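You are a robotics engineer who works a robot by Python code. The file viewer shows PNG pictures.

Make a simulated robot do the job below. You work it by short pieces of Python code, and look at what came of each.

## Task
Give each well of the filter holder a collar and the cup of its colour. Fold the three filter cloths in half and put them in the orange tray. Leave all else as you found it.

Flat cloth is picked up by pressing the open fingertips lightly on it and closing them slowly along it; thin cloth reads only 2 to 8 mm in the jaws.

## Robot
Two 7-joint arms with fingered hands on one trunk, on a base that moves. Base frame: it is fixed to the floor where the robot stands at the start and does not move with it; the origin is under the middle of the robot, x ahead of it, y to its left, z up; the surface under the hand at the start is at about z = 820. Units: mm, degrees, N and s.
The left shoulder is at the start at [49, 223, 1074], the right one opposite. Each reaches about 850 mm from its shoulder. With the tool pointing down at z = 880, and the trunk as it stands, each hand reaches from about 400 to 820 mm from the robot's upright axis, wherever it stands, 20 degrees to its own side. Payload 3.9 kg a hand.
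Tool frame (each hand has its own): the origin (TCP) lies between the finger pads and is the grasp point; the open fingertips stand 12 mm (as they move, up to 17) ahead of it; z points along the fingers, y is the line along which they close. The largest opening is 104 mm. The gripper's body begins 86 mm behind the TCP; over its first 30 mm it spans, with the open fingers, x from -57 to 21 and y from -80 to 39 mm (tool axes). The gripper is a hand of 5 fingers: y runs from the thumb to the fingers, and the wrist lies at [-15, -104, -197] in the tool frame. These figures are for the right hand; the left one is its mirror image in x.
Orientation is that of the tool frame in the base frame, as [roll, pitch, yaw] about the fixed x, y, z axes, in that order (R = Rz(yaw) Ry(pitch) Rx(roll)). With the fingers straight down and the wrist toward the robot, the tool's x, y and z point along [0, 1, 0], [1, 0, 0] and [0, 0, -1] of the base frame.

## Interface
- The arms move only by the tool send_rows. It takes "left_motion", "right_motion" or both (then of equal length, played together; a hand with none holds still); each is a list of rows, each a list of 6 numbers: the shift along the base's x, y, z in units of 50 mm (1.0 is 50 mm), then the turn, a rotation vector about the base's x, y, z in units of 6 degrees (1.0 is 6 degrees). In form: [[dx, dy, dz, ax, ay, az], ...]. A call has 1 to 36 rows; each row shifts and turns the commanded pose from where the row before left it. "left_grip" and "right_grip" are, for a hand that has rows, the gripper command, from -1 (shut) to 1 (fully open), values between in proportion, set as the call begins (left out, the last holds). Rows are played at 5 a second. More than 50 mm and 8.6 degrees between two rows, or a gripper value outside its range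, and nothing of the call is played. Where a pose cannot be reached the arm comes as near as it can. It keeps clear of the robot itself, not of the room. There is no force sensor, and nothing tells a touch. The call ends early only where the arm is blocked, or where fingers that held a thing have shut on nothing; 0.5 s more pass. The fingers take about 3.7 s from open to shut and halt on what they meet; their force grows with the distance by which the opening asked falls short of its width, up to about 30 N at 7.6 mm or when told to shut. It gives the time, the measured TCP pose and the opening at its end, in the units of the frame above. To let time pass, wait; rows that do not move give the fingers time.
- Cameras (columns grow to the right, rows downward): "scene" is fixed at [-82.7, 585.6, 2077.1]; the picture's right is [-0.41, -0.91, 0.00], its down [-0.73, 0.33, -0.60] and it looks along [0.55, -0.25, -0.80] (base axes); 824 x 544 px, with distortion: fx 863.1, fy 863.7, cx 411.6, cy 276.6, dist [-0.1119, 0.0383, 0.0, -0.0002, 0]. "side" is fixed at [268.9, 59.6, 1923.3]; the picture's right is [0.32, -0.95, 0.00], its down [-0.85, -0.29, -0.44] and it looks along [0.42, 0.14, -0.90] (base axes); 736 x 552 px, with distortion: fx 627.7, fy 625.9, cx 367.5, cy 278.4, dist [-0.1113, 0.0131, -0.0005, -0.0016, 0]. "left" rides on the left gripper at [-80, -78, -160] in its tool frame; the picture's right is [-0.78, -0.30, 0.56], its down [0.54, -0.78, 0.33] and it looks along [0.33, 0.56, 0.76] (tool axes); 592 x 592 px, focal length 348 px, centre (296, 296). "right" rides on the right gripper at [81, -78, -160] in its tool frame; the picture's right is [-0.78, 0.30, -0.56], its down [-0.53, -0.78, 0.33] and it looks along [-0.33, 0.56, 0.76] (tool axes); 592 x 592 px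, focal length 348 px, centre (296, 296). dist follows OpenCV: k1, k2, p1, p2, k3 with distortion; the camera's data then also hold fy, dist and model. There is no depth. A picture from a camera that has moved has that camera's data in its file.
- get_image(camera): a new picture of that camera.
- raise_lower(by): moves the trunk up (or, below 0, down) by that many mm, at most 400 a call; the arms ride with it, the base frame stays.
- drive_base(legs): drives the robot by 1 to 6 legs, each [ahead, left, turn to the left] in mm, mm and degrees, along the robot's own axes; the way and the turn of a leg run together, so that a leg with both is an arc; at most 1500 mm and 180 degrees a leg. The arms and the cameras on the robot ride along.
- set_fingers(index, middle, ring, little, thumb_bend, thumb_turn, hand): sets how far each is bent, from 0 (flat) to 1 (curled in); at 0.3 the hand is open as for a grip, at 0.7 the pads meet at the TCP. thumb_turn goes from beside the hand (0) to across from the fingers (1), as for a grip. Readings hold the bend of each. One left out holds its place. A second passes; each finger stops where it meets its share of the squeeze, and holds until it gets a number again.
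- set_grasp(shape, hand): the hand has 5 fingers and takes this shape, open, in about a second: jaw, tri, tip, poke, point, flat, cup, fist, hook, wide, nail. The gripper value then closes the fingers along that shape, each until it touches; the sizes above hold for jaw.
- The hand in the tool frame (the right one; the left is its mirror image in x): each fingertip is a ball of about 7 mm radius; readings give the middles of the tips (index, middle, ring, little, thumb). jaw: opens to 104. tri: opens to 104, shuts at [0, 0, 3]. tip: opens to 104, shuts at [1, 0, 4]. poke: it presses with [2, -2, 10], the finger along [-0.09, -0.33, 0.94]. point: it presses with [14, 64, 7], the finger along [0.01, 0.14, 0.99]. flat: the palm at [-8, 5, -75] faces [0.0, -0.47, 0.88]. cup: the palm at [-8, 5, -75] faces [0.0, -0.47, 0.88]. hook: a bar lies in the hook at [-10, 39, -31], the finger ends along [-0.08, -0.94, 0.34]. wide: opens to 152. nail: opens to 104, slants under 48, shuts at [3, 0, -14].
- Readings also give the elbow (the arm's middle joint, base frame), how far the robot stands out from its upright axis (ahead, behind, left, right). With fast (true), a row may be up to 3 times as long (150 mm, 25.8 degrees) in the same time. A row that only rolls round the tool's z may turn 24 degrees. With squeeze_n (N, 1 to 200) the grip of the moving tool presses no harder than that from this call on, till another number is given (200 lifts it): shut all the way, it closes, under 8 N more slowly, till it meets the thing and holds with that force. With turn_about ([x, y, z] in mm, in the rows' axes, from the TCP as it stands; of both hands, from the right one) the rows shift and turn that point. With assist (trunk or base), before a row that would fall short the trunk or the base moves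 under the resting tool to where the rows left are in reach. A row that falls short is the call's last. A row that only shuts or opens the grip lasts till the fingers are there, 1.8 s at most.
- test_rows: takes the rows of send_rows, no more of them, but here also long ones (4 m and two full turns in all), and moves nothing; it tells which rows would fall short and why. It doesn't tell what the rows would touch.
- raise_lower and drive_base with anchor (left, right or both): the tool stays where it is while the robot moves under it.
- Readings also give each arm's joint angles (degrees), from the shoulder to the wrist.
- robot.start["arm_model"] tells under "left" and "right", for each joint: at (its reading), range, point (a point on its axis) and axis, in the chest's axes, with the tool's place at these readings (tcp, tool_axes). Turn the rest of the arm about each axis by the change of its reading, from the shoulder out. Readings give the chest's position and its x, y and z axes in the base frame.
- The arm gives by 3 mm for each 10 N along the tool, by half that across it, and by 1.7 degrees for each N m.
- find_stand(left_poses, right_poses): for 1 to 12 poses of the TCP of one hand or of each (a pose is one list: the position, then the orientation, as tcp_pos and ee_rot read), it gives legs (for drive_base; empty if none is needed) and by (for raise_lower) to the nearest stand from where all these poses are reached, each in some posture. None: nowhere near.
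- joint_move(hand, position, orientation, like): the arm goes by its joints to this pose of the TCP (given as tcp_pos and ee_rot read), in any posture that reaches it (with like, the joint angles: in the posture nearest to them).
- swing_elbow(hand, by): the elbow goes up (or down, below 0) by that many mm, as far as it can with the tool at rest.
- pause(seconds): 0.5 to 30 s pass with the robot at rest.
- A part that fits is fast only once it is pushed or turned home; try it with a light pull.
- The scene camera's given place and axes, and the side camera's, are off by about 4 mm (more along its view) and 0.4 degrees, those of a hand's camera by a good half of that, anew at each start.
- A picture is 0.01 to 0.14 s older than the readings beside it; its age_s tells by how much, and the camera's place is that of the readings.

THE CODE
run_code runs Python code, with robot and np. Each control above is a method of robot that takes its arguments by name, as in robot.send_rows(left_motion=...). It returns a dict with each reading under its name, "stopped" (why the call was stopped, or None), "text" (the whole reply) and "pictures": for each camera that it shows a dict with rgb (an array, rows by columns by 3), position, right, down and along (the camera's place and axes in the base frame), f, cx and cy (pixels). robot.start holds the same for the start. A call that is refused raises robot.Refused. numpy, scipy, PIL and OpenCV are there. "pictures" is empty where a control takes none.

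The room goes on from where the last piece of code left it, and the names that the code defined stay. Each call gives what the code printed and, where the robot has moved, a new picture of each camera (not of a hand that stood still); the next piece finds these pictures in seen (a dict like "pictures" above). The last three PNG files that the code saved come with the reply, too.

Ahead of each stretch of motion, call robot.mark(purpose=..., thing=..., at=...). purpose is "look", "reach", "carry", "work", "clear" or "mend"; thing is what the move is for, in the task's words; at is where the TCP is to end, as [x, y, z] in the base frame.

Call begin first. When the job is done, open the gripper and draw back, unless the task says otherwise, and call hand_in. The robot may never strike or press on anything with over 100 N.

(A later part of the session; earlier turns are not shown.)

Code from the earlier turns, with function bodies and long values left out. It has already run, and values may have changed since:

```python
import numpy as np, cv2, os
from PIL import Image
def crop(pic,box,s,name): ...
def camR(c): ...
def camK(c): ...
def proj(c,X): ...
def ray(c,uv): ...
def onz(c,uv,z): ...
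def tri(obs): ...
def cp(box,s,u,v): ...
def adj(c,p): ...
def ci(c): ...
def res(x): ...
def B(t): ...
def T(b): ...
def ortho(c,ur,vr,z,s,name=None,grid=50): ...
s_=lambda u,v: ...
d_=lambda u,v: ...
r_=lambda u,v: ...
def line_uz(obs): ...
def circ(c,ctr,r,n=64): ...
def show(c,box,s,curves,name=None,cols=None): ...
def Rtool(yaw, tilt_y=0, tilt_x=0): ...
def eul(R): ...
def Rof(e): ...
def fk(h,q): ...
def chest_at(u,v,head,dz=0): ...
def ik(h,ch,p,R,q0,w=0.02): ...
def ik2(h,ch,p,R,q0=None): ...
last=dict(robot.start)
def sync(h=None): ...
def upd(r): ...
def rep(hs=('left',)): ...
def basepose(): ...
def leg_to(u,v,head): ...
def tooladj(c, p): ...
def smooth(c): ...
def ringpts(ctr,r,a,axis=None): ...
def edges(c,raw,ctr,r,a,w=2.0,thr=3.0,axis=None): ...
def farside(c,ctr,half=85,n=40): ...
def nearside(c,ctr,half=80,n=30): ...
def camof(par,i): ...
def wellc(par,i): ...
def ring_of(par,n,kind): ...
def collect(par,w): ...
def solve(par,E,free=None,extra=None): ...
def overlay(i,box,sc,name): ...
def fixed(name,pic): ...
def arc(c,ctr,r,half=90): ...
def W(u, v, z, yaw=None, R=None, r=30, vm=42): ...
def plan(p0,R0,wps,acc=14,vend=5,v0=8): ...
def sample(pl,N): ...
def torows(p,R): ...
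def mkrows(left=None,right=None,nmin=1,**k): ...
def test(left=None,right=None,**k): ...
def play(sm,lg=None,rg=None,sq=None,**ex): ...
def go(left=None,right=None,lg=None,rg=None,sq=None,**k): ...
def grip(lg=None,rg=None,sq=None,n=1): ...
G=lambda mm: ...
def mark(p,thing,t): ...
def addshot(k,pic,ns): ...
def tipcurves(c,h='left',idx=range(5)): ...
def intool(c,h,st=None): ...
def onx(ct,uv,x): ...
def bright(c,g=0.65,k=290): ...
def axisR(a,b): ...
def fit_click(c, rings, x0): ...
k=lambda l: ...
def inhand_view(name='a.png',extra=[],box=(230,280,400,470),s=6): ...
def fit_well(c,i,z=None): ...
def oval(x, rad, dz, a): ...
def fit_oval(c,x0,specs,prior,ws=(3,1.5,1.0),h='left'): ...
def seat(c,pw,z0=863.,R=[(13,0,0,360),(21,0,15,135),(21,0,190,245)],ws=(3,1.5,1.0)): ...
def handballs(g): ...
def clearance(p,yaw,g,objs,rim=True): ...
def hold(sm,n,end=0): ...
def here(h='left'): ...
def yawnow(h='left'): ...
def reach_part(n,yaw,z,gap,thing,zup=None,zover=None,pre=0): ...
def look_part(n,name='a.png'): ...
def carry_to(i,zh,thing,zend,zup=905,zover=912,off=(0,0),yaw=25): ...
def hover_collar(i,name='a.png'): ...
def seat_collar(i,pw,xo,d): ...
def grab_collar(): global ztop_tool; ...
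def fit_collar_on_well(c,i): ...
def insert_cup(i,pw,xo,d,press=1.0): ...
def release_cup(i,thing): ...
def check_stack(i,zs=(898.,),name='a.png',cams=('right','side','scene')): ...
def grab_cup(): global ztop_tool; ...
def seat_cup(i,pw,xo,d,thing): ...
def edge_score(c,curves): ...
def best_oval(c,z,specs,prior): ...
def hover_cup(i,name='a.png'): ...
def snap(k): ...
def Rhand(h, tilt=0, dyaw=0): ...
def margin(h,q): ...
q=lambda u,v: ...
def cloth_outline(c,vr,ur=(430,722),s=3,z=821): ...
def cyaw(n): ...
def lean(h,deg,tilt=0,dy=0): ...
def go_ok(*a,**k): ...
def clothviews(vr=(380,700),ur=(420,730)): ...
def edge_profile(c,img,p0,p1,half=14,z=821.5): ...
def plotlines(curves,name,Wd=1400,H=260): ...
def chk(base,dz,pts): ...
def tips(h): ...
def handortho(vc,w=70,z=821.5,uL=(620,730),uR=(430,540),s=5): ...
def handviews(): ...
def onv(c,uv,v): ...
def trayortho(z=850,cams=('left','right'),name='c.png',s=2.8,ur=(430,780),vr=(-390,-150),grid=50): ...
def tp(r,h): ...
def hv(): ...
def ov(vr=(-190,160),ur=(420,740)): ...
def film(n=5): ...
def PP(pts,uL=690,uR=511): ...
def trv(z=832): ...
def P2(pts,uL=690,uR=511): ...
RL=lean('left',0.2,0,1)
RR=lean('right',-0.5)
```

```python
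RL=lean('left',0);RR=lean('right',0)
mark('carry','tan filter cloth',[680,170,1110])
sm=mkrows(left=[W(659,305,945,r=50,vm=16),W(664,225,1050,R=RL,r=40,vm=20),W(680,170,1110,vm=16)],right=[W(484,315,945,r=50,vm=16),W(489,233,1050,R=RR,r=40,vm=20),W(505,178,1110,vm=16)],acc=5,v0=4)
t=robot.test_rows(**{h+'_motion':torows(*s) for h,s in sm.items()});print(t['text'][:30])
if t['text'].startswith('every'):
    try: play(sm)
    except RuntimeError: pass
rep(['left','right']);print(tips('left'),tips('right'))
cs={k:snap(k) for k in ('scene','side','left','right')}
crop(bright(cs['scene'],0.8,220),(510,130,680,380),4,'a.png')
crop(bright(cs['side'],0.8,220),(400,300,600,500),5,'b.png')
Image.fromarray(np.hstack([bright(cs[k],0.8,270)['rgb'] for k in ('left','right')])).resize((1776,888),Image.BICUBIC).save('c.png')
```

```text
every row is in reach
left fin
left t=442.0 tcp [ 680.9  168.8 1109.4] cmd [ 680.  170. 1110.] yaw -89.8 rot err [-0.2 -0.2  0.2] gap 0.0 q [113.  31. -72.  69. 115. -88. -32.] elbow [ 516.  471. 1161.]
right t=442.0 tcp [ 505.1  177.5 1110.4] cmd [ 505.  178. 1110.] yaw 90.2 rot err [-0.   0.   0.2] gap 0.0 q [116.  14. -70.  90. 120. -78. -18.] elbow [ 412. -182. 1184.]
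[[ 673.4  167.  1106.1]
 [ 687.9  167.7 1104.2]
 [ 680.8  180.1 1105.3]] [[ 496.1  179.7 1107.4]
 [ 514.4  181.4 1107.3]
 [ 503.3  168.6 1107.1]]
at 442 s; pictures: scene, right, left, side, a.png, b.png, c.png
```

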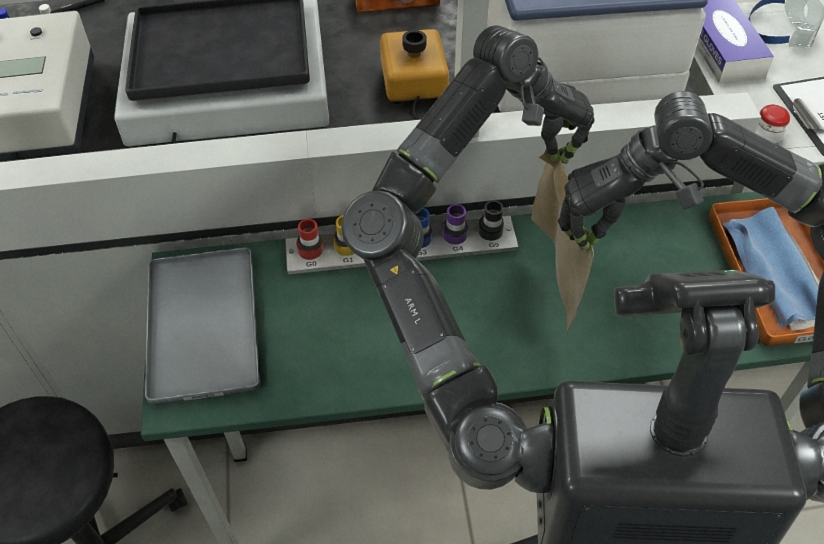

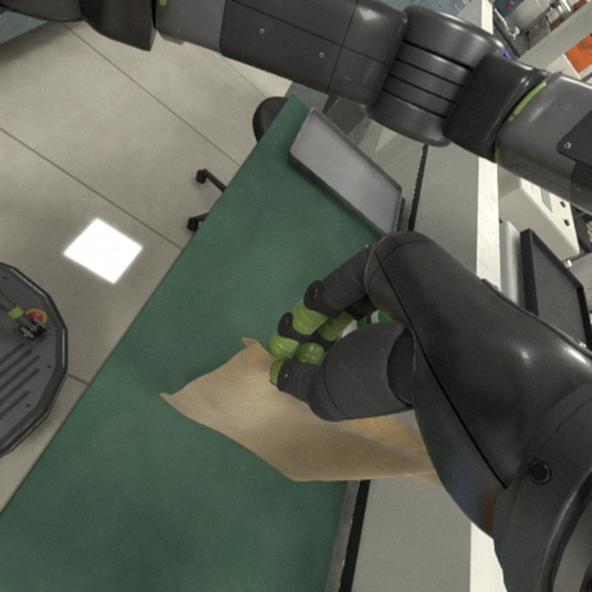

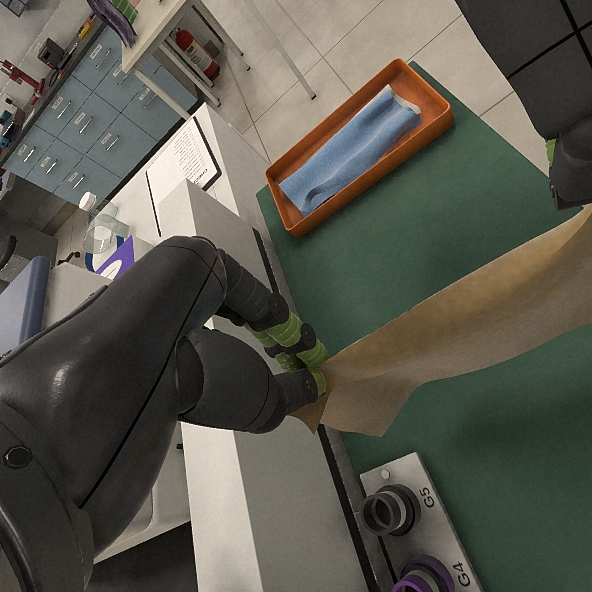

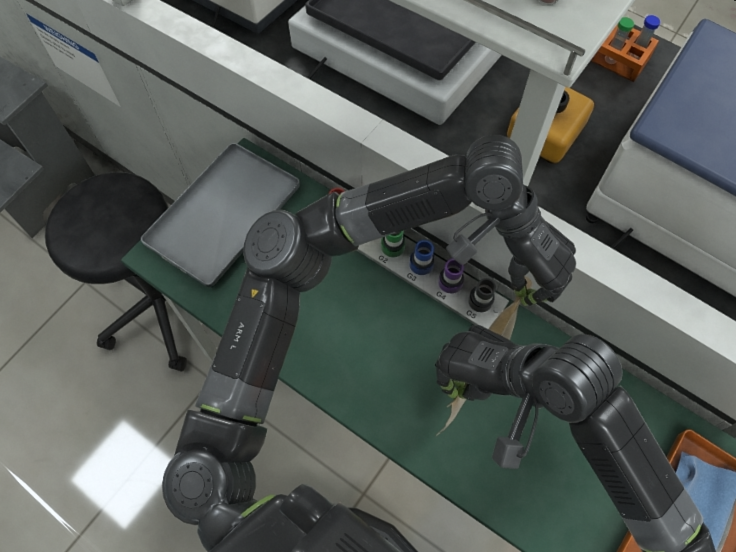

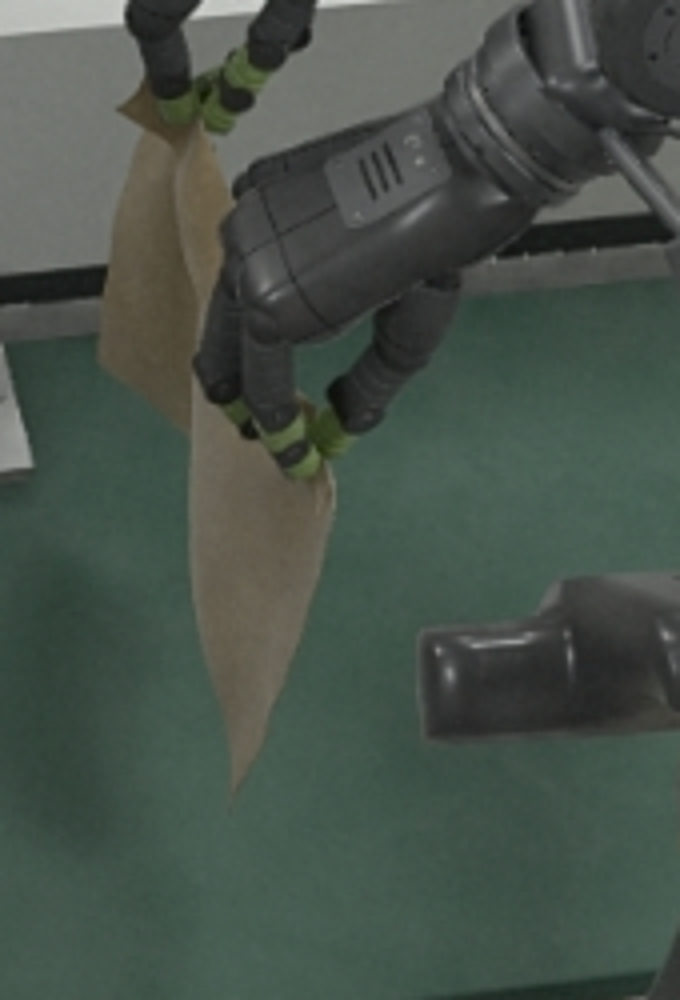

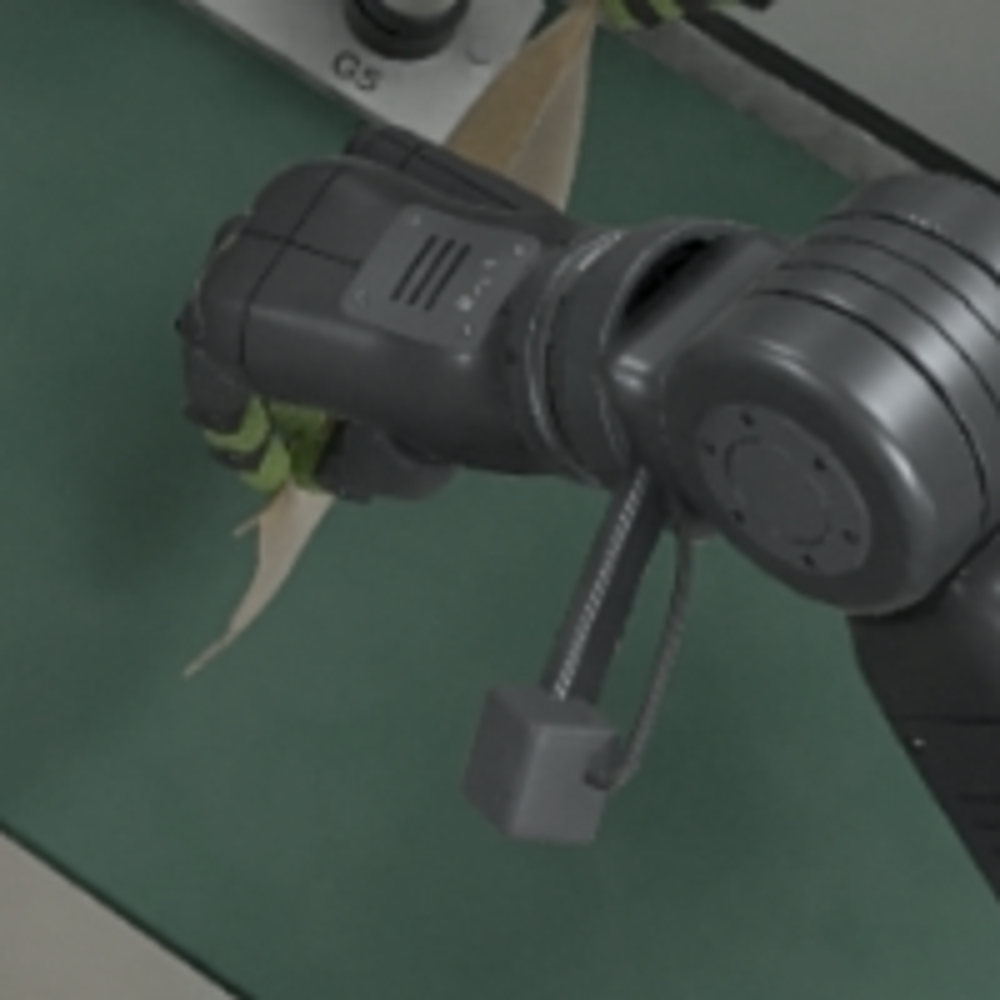

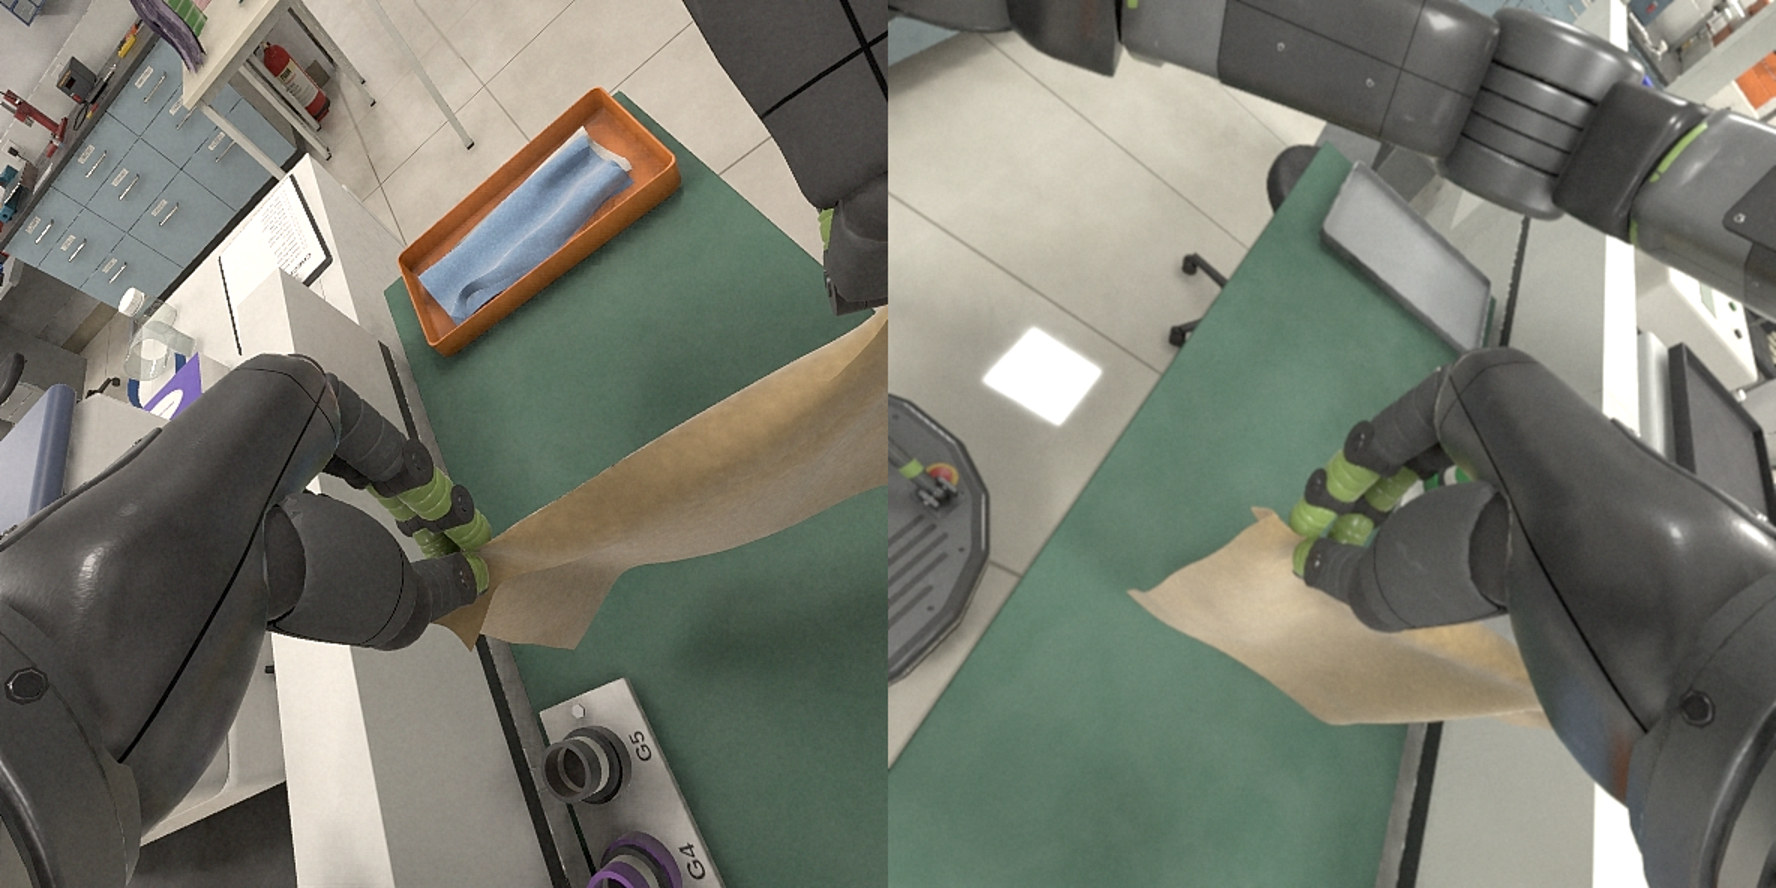

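```python
for name,obs in (('near',[('scene',(567.6,333)),('side',(437,435)),('right',(160,394))]),('far',[('scene',(534.5,220)),('left',(383,432))]),('topfar',[('scene',(539.3,157.3)),('left',(315,434))]),('topnear',[('side',(447,407)),('right',(242,339))])):
    X,e=tri([(cs[k],p) for k,p in obs]);print(name,T(X),e)
chk((120,-160,-10.6),0,[(690,515,-150,1110,0),(690,515,-220,1110,0),(690,515,-350,935,0)])
```

```text
near [488.6 175.1 883.2] [ 0.3  0.1 -0.4  0.4  0.4  0.2]
far [724.9 182.9 898.8] [-1.3 -0.1 -0.1 -0.7]
topfar [ 697.   201.9 1088.2] [-0.9  0.  -0.1 -0.3]
topnear [ 477.4  176.8 1096.9] [-0.2  0.3  0.2  0.1]
left (-150, 1110, 0) [118.  30. -81.  65. 122. -85. -38.] err 0.0 margin 30
left (-220, 1110, 0) [119.  20. -82.  58. 122. -83. -35.] err 0.0 margin 32
left (-350, 935, 0) [104.   6. -89.  54. 114. -63. -35.] err 0.0 margin 29
right (-150, 1110, 0) [116.  14. -70.  88. 120. -79. -19.] err 0.0 margin 36
right (-220, 1110, 0) [114.  24. -68.  92. 123. -83. -23.] err 0.0 margin 32
right (-350, 935, 0) [ 94.  48. -74. 106. 116. -75. -43.] err 0.0 margin 38
at 442 s; pictures: none, as the robot has not moved
```

```python
mark('carry','tan filter cloth',[687,-220,1085])
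upd(robot.drive_base(legs=[leg_to(120,-160,-10.6)]));sync()
print(basepose(),last.get('stopped'));rep(['left','right'])
oL,oR=-5,3
RL=lean('left',0);RR=lean('right',0)
def P3(pts,uL=687,uR=512):
    return dict(left=[W(uL,a+oL,za,R=RL,**k) for a,b,za,zb,k in pts],right=[W(uR,b+oR,zb,R=RR,**k) for a,b,za,zb,k in pts])
go_ok(**P3([(-205,-212,1104,1112,dict(r=15,vm=10)),(-210,-219,1082,1090,dict(vm=7))]),acc=3,v0=3,vend=3)
rep(['left','right'])
cs={k:snap(k) for k in ('scene','side','left','right')}
crop(bright(cs['scene'],0.8,220),(684,110,824,350),4.5,'a.png')
Image.fromarray(np.hstack([bright(cs[k],0.8,270)['rgb'] for k in ('left','right')])).resize((1776,888),Image.BICUBIC).save('b.png')
trayortho(855,cams=('left','right','scene'),s=2.2)
```

```text
[ 118.6 -155.5  -10.7] None
left t=444.6 tcp [ 678.7 -146.7 1109.3] cmd [ 678.7 -146.7 1109.3] yaw -89.2 rot err [0. 0. 0.] gap 0.0 q [113.  31. -72.  69. 115. -88. -32.] elbow [ 510.  152. 1161.]
right t=444.6 tcp [ 502.4 -140.1 1110.1] cmd [ 502.4 -140.1 1110.1] yaw 90.8 rot err [0. 0. 0.] gap 0.0 q [116.  14. -70.  90. 120. -78. -18.] elbow [ 413. -503. 1184.]
left t=448.1 tcp [ 687.1 -216.6 1082.2] cmd [ 687. -215. 1082.] yaw -89.7 rot err [-0.1 -0.1  0.3] gap 0.0 q [110.  22. -73.  64. 112. -84. -31.] elbow [ 524.  101. 1152.]
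right t=448.1 tcp [ 511.3 -217.7 1089.9] cmd [ 512. -216. 1090.] yaw 90.3 rot err [ 0.  -0.   0.3] gap 0.0 q [111.  25. -69.  95. 121. -81. -23.] elbow [ 392. -561. 1157.]
at 450 s; pictures: scene, right, left, side, a.png, b.png, c.png
```

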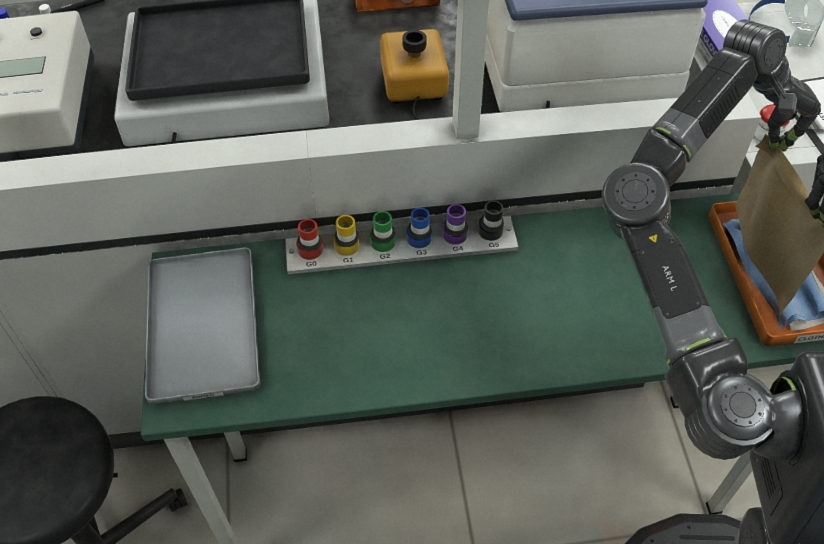

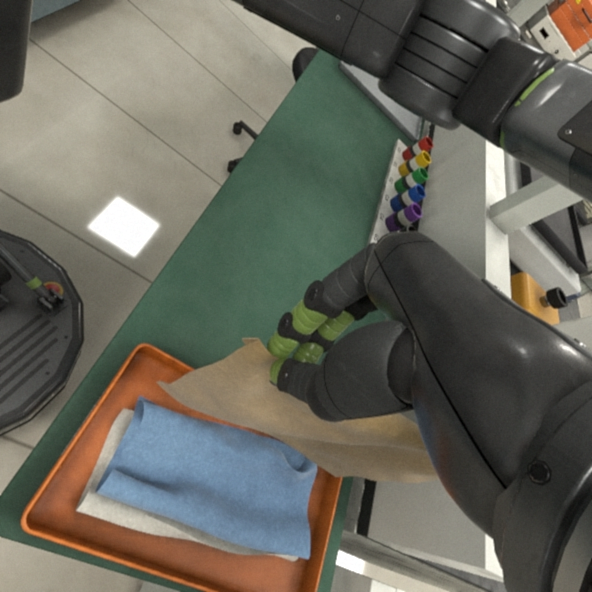

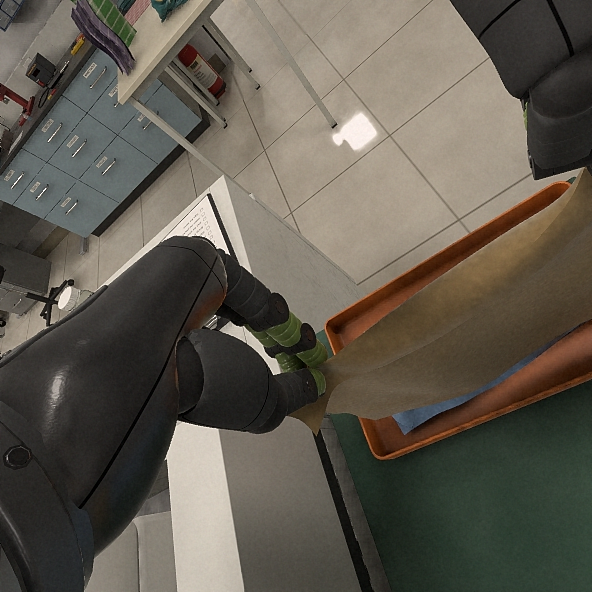

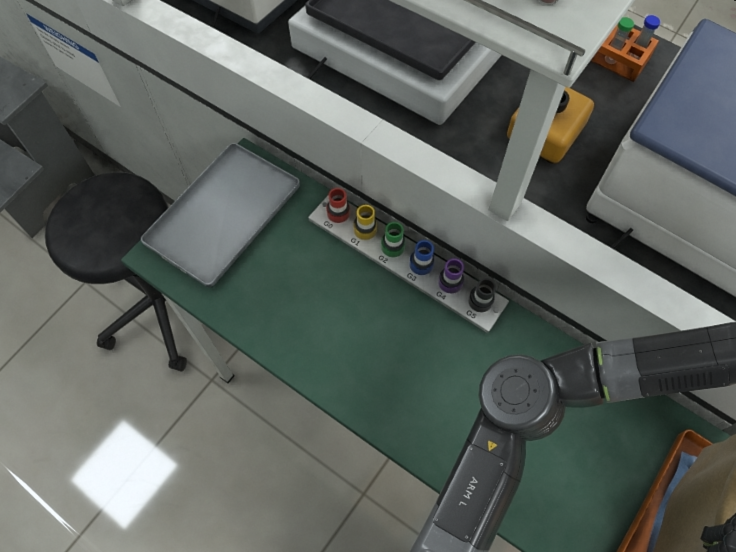

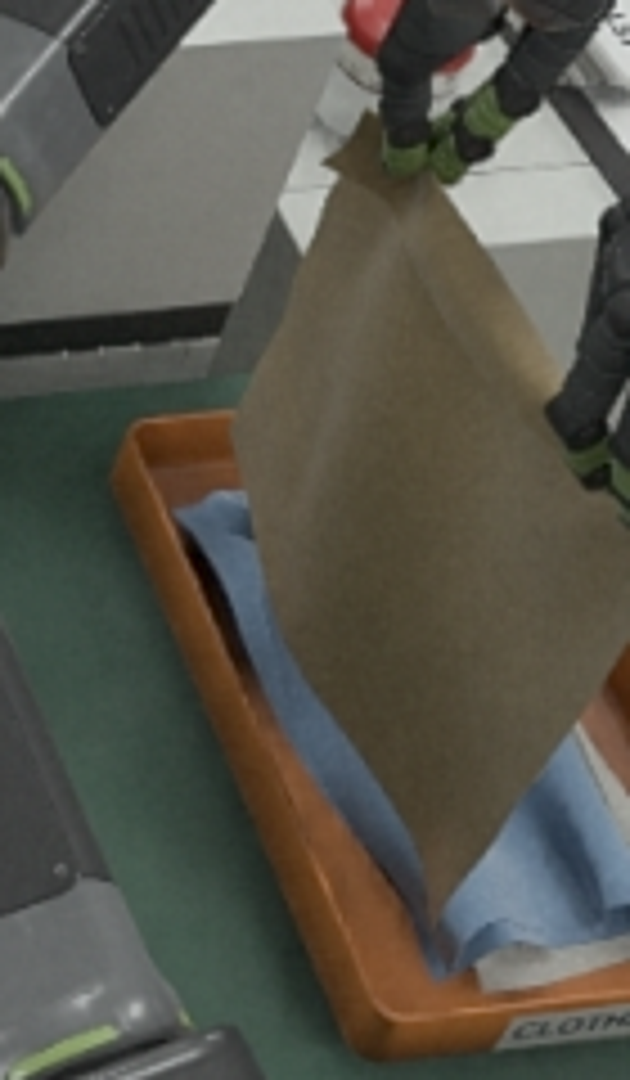

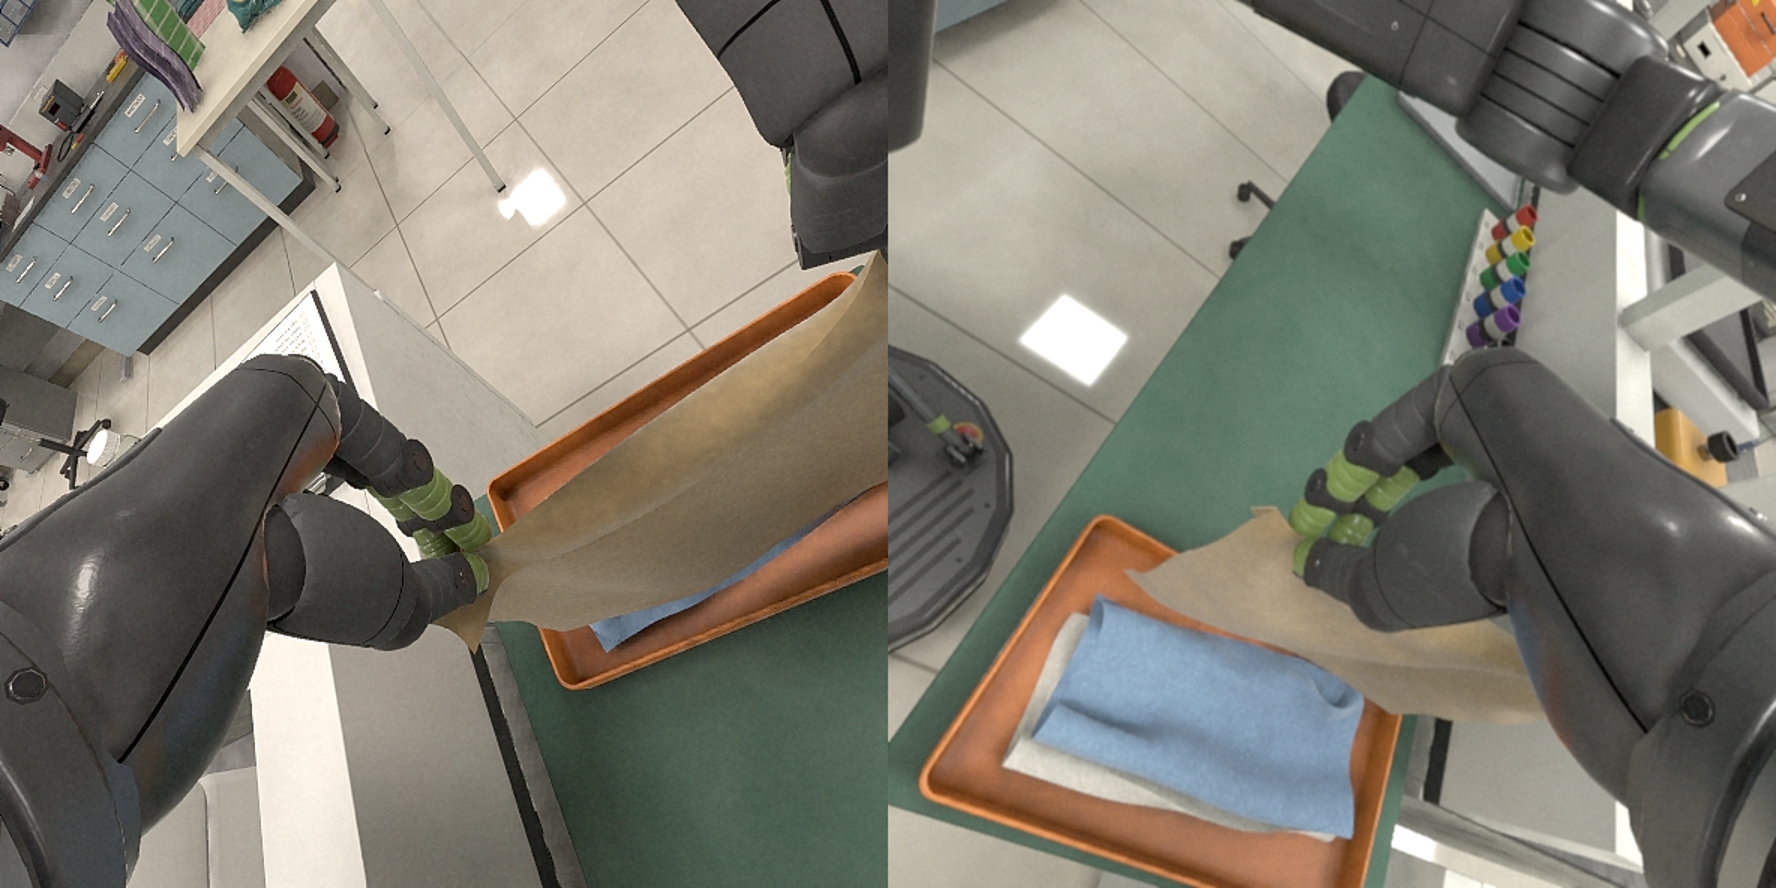

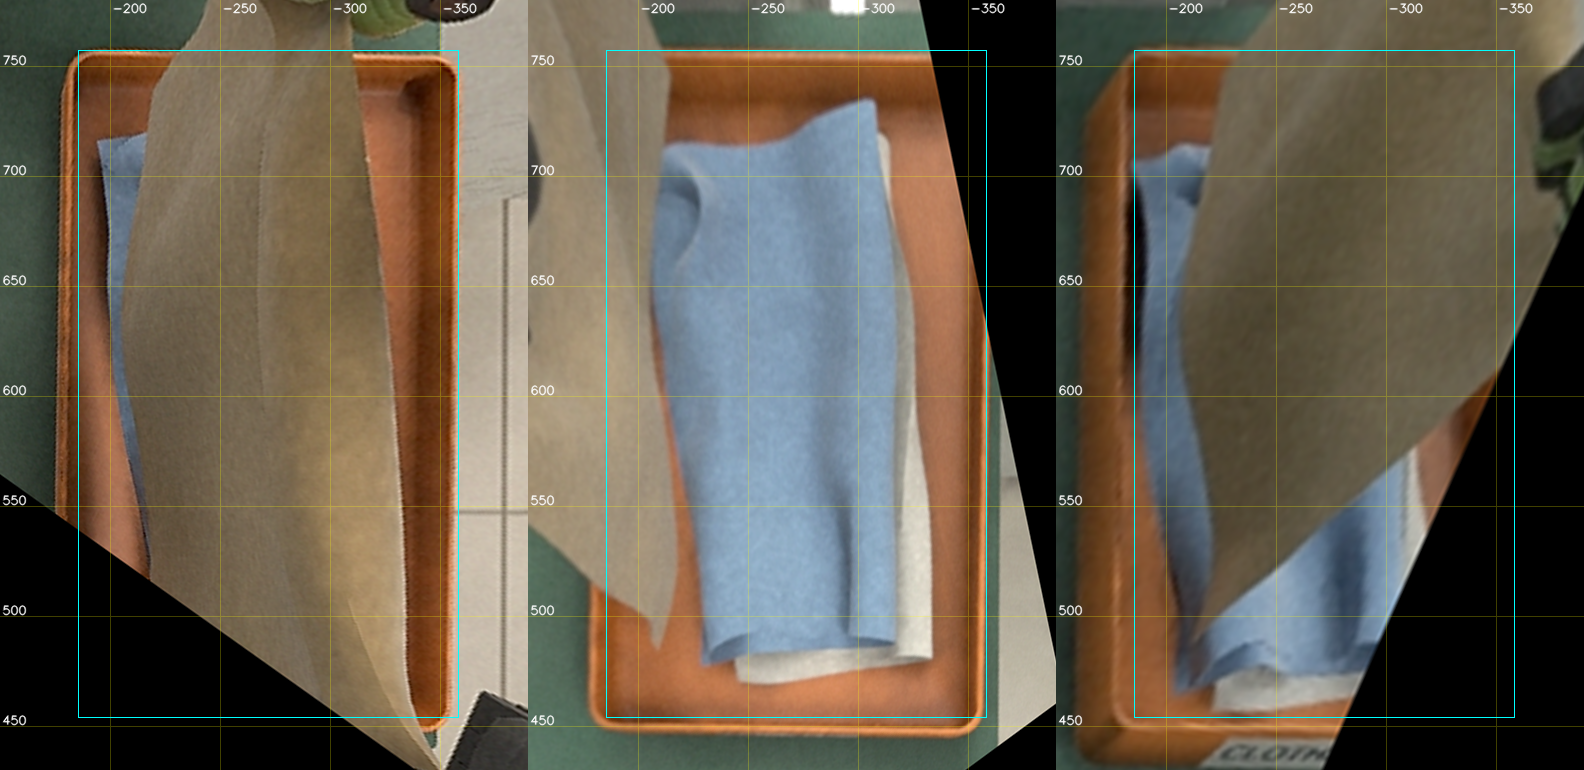

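```python
mark('work','tan filter cloth',[687,-345,930])
go_ok(**P3([(-214,-223,1058,1066,dict(r=10,vm=8)),(-340,-345,930,938,dict(vm=14))]),acc=4,v0=3,vend=3)
rep(['left','right'])
cs=trv(843)
```

```text
left t=454.5 tcp [ 686.8 -346.1  930.3] cmd [ 687. -345.  930.] yaw -89.8 rot err [-0.  -0.1  0.2] gap 0.0 q [ 98.   7. -80.  57. 104. -66. -32.] elbow [ 535.   11. 1084.]
right t=454.5 tcp [ 510.9 -344.2  937.8] cmd [ 512. -342.  938.] yaw 90.3 rot err [ 0.1 -0.   0.3] gap 0.0 q [ 93.  47. -73. 107. 115. -76. -42.] elbow [ 315. -654. 1064.]
at 456 s; pictures: scene, right, left, side, a.png, b.png, c.png
```

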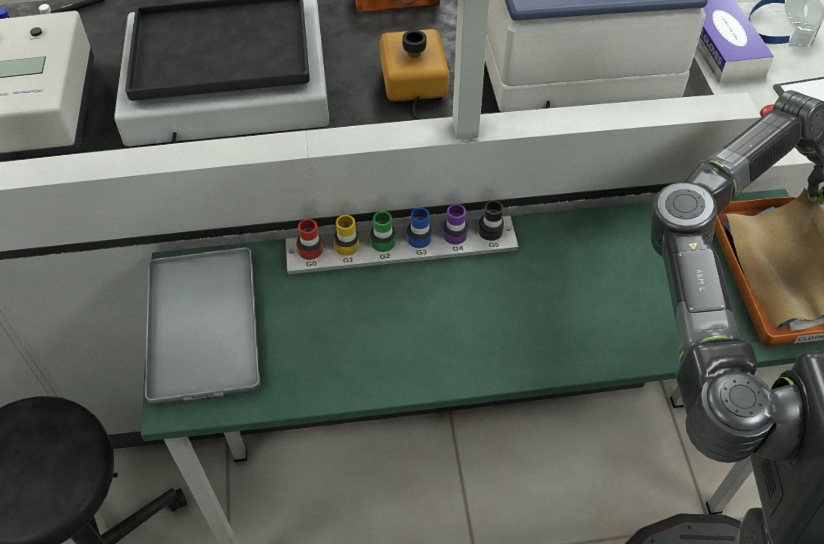

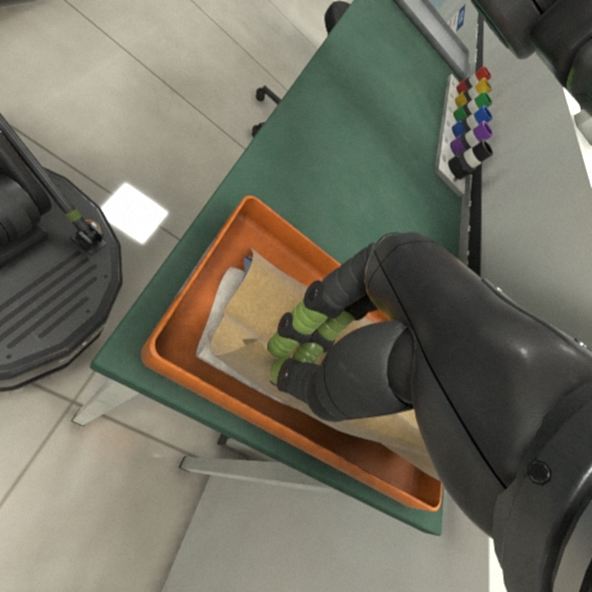

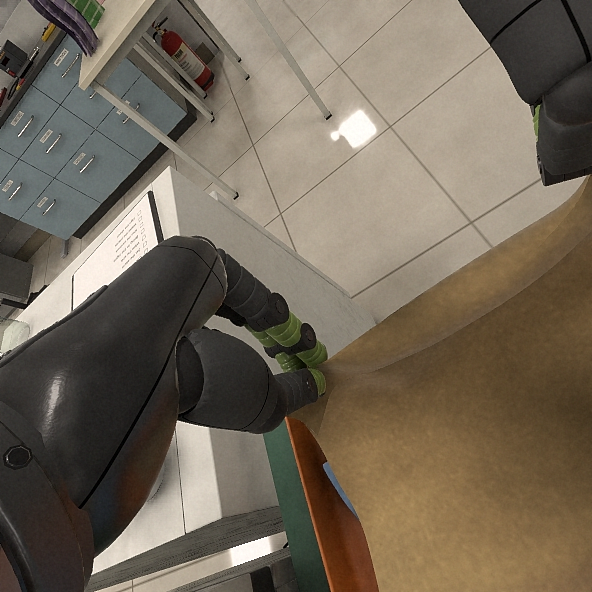

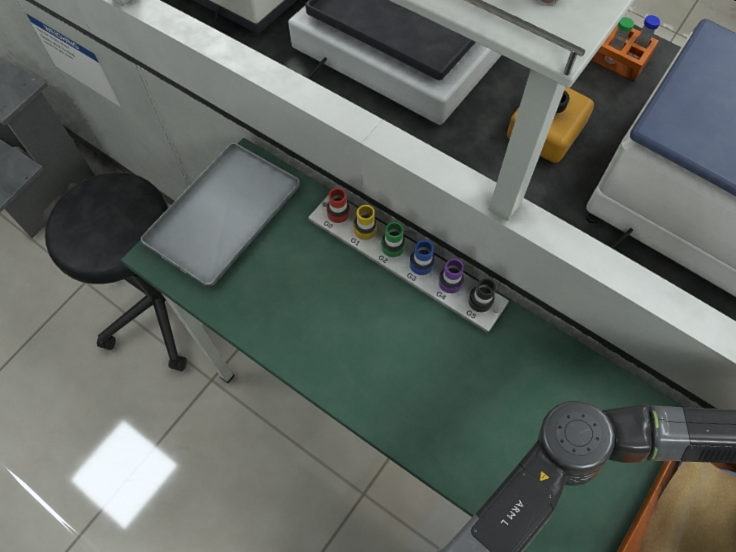

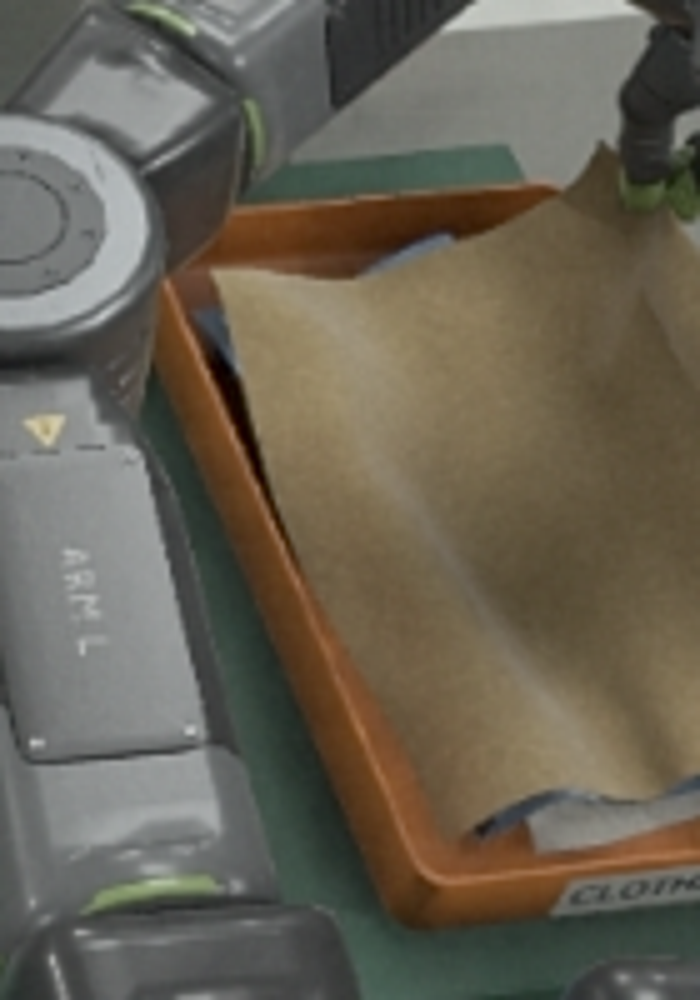

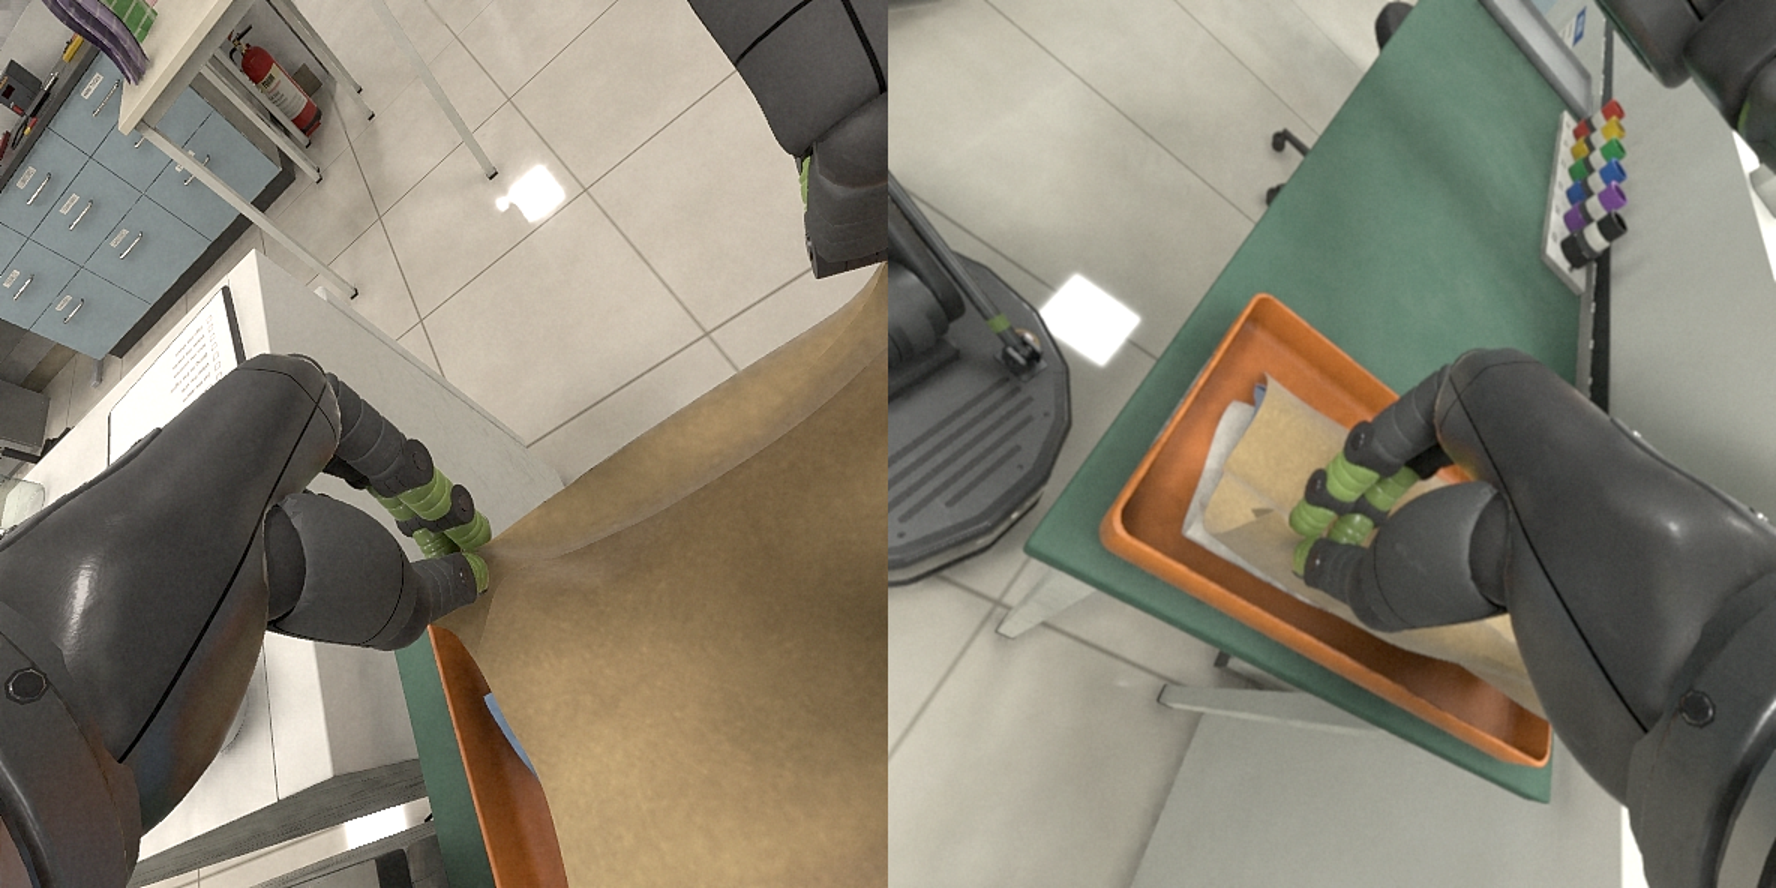

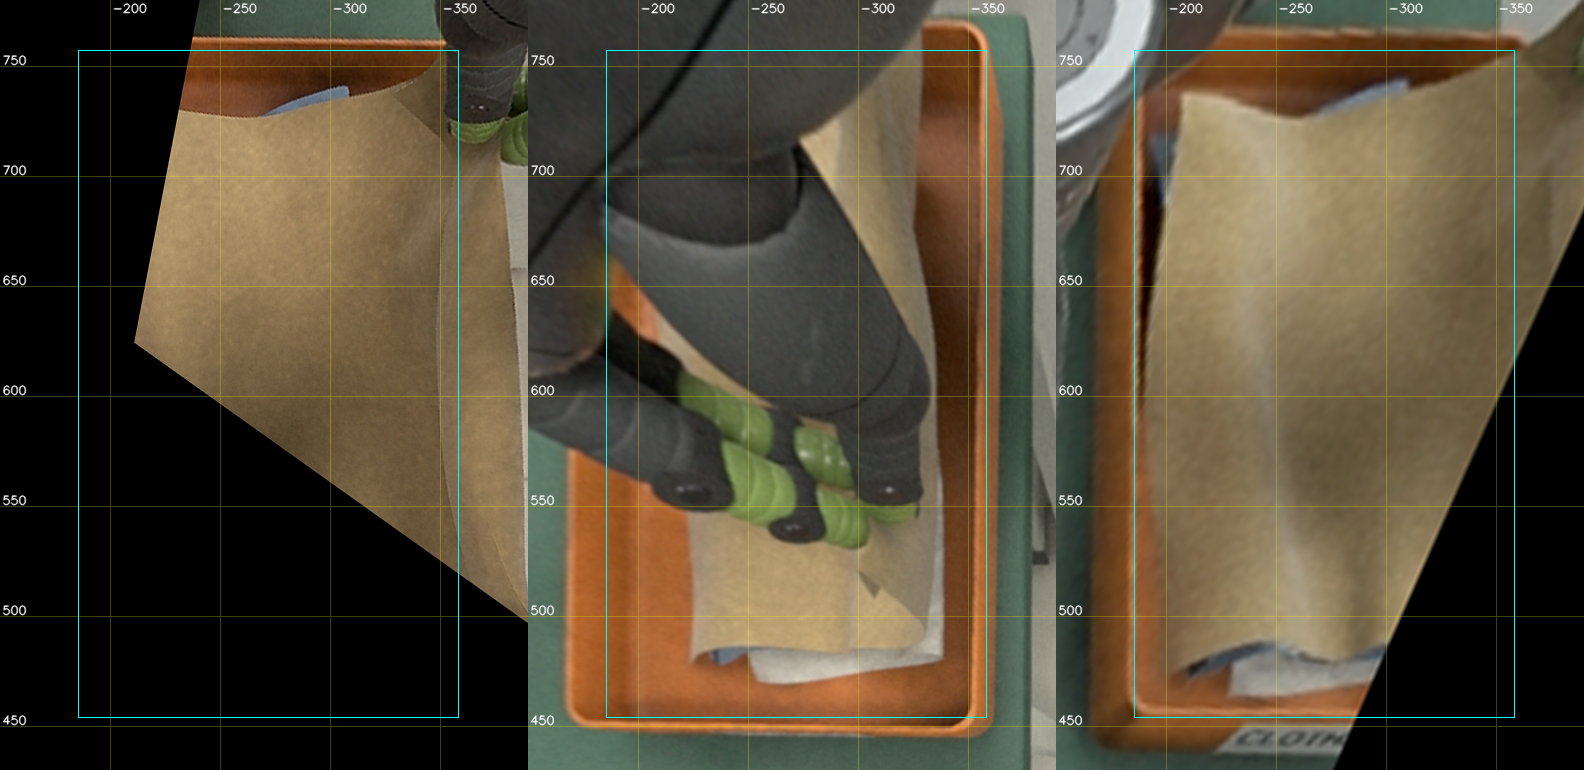

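```python
mark('work','tan filter cloth',[687,-238,880])
go_ok(**P3([(-303,-307,917,923,dict(r=15,vm=10)),(-266,-269,901,905,dict(r=15,vm=10)),(-234,-236,880,882,dict(vm=8))]),acc=3,v0=3,vend=3)
rep(['left','right']);print(tips('left'),tips('right'))
cs=trv(848)
```

```text
left t=460.4 tcp [ 687.3 -240.7  880.1] cmd [ 687. -239.  880.] yaw -89.8 rot err [-0.1 -0.1  0.2] gap 0.0 q [ 92.  25. -80.  75. 102. -64. -34.] elbow [ 530.  115. 1050.]
right t=460.4 tcp [ 511.2 -235.3  882. ] cmd [ 512. -233.  882.] yaw 90.3 rot err [ 0.  -0.   0.3] gap 0.0 q [ 90.  33. -80. 108. 103. -65. -30.] elbow [ 373. -599. 1042.]
[[ 679.8 -242.4  876.8]
 [ 694.3 -241.8  874.9]
 [ 687.2 -229.3  876. ]] [[ 502.2 -233.2  879. ]
 [ 520.5 -231.5  878.9]
 [ 509.5 -244.2  878.7]]
at 460 s; pictures: scene, right, left, side, a.png, b.png, c.png
```

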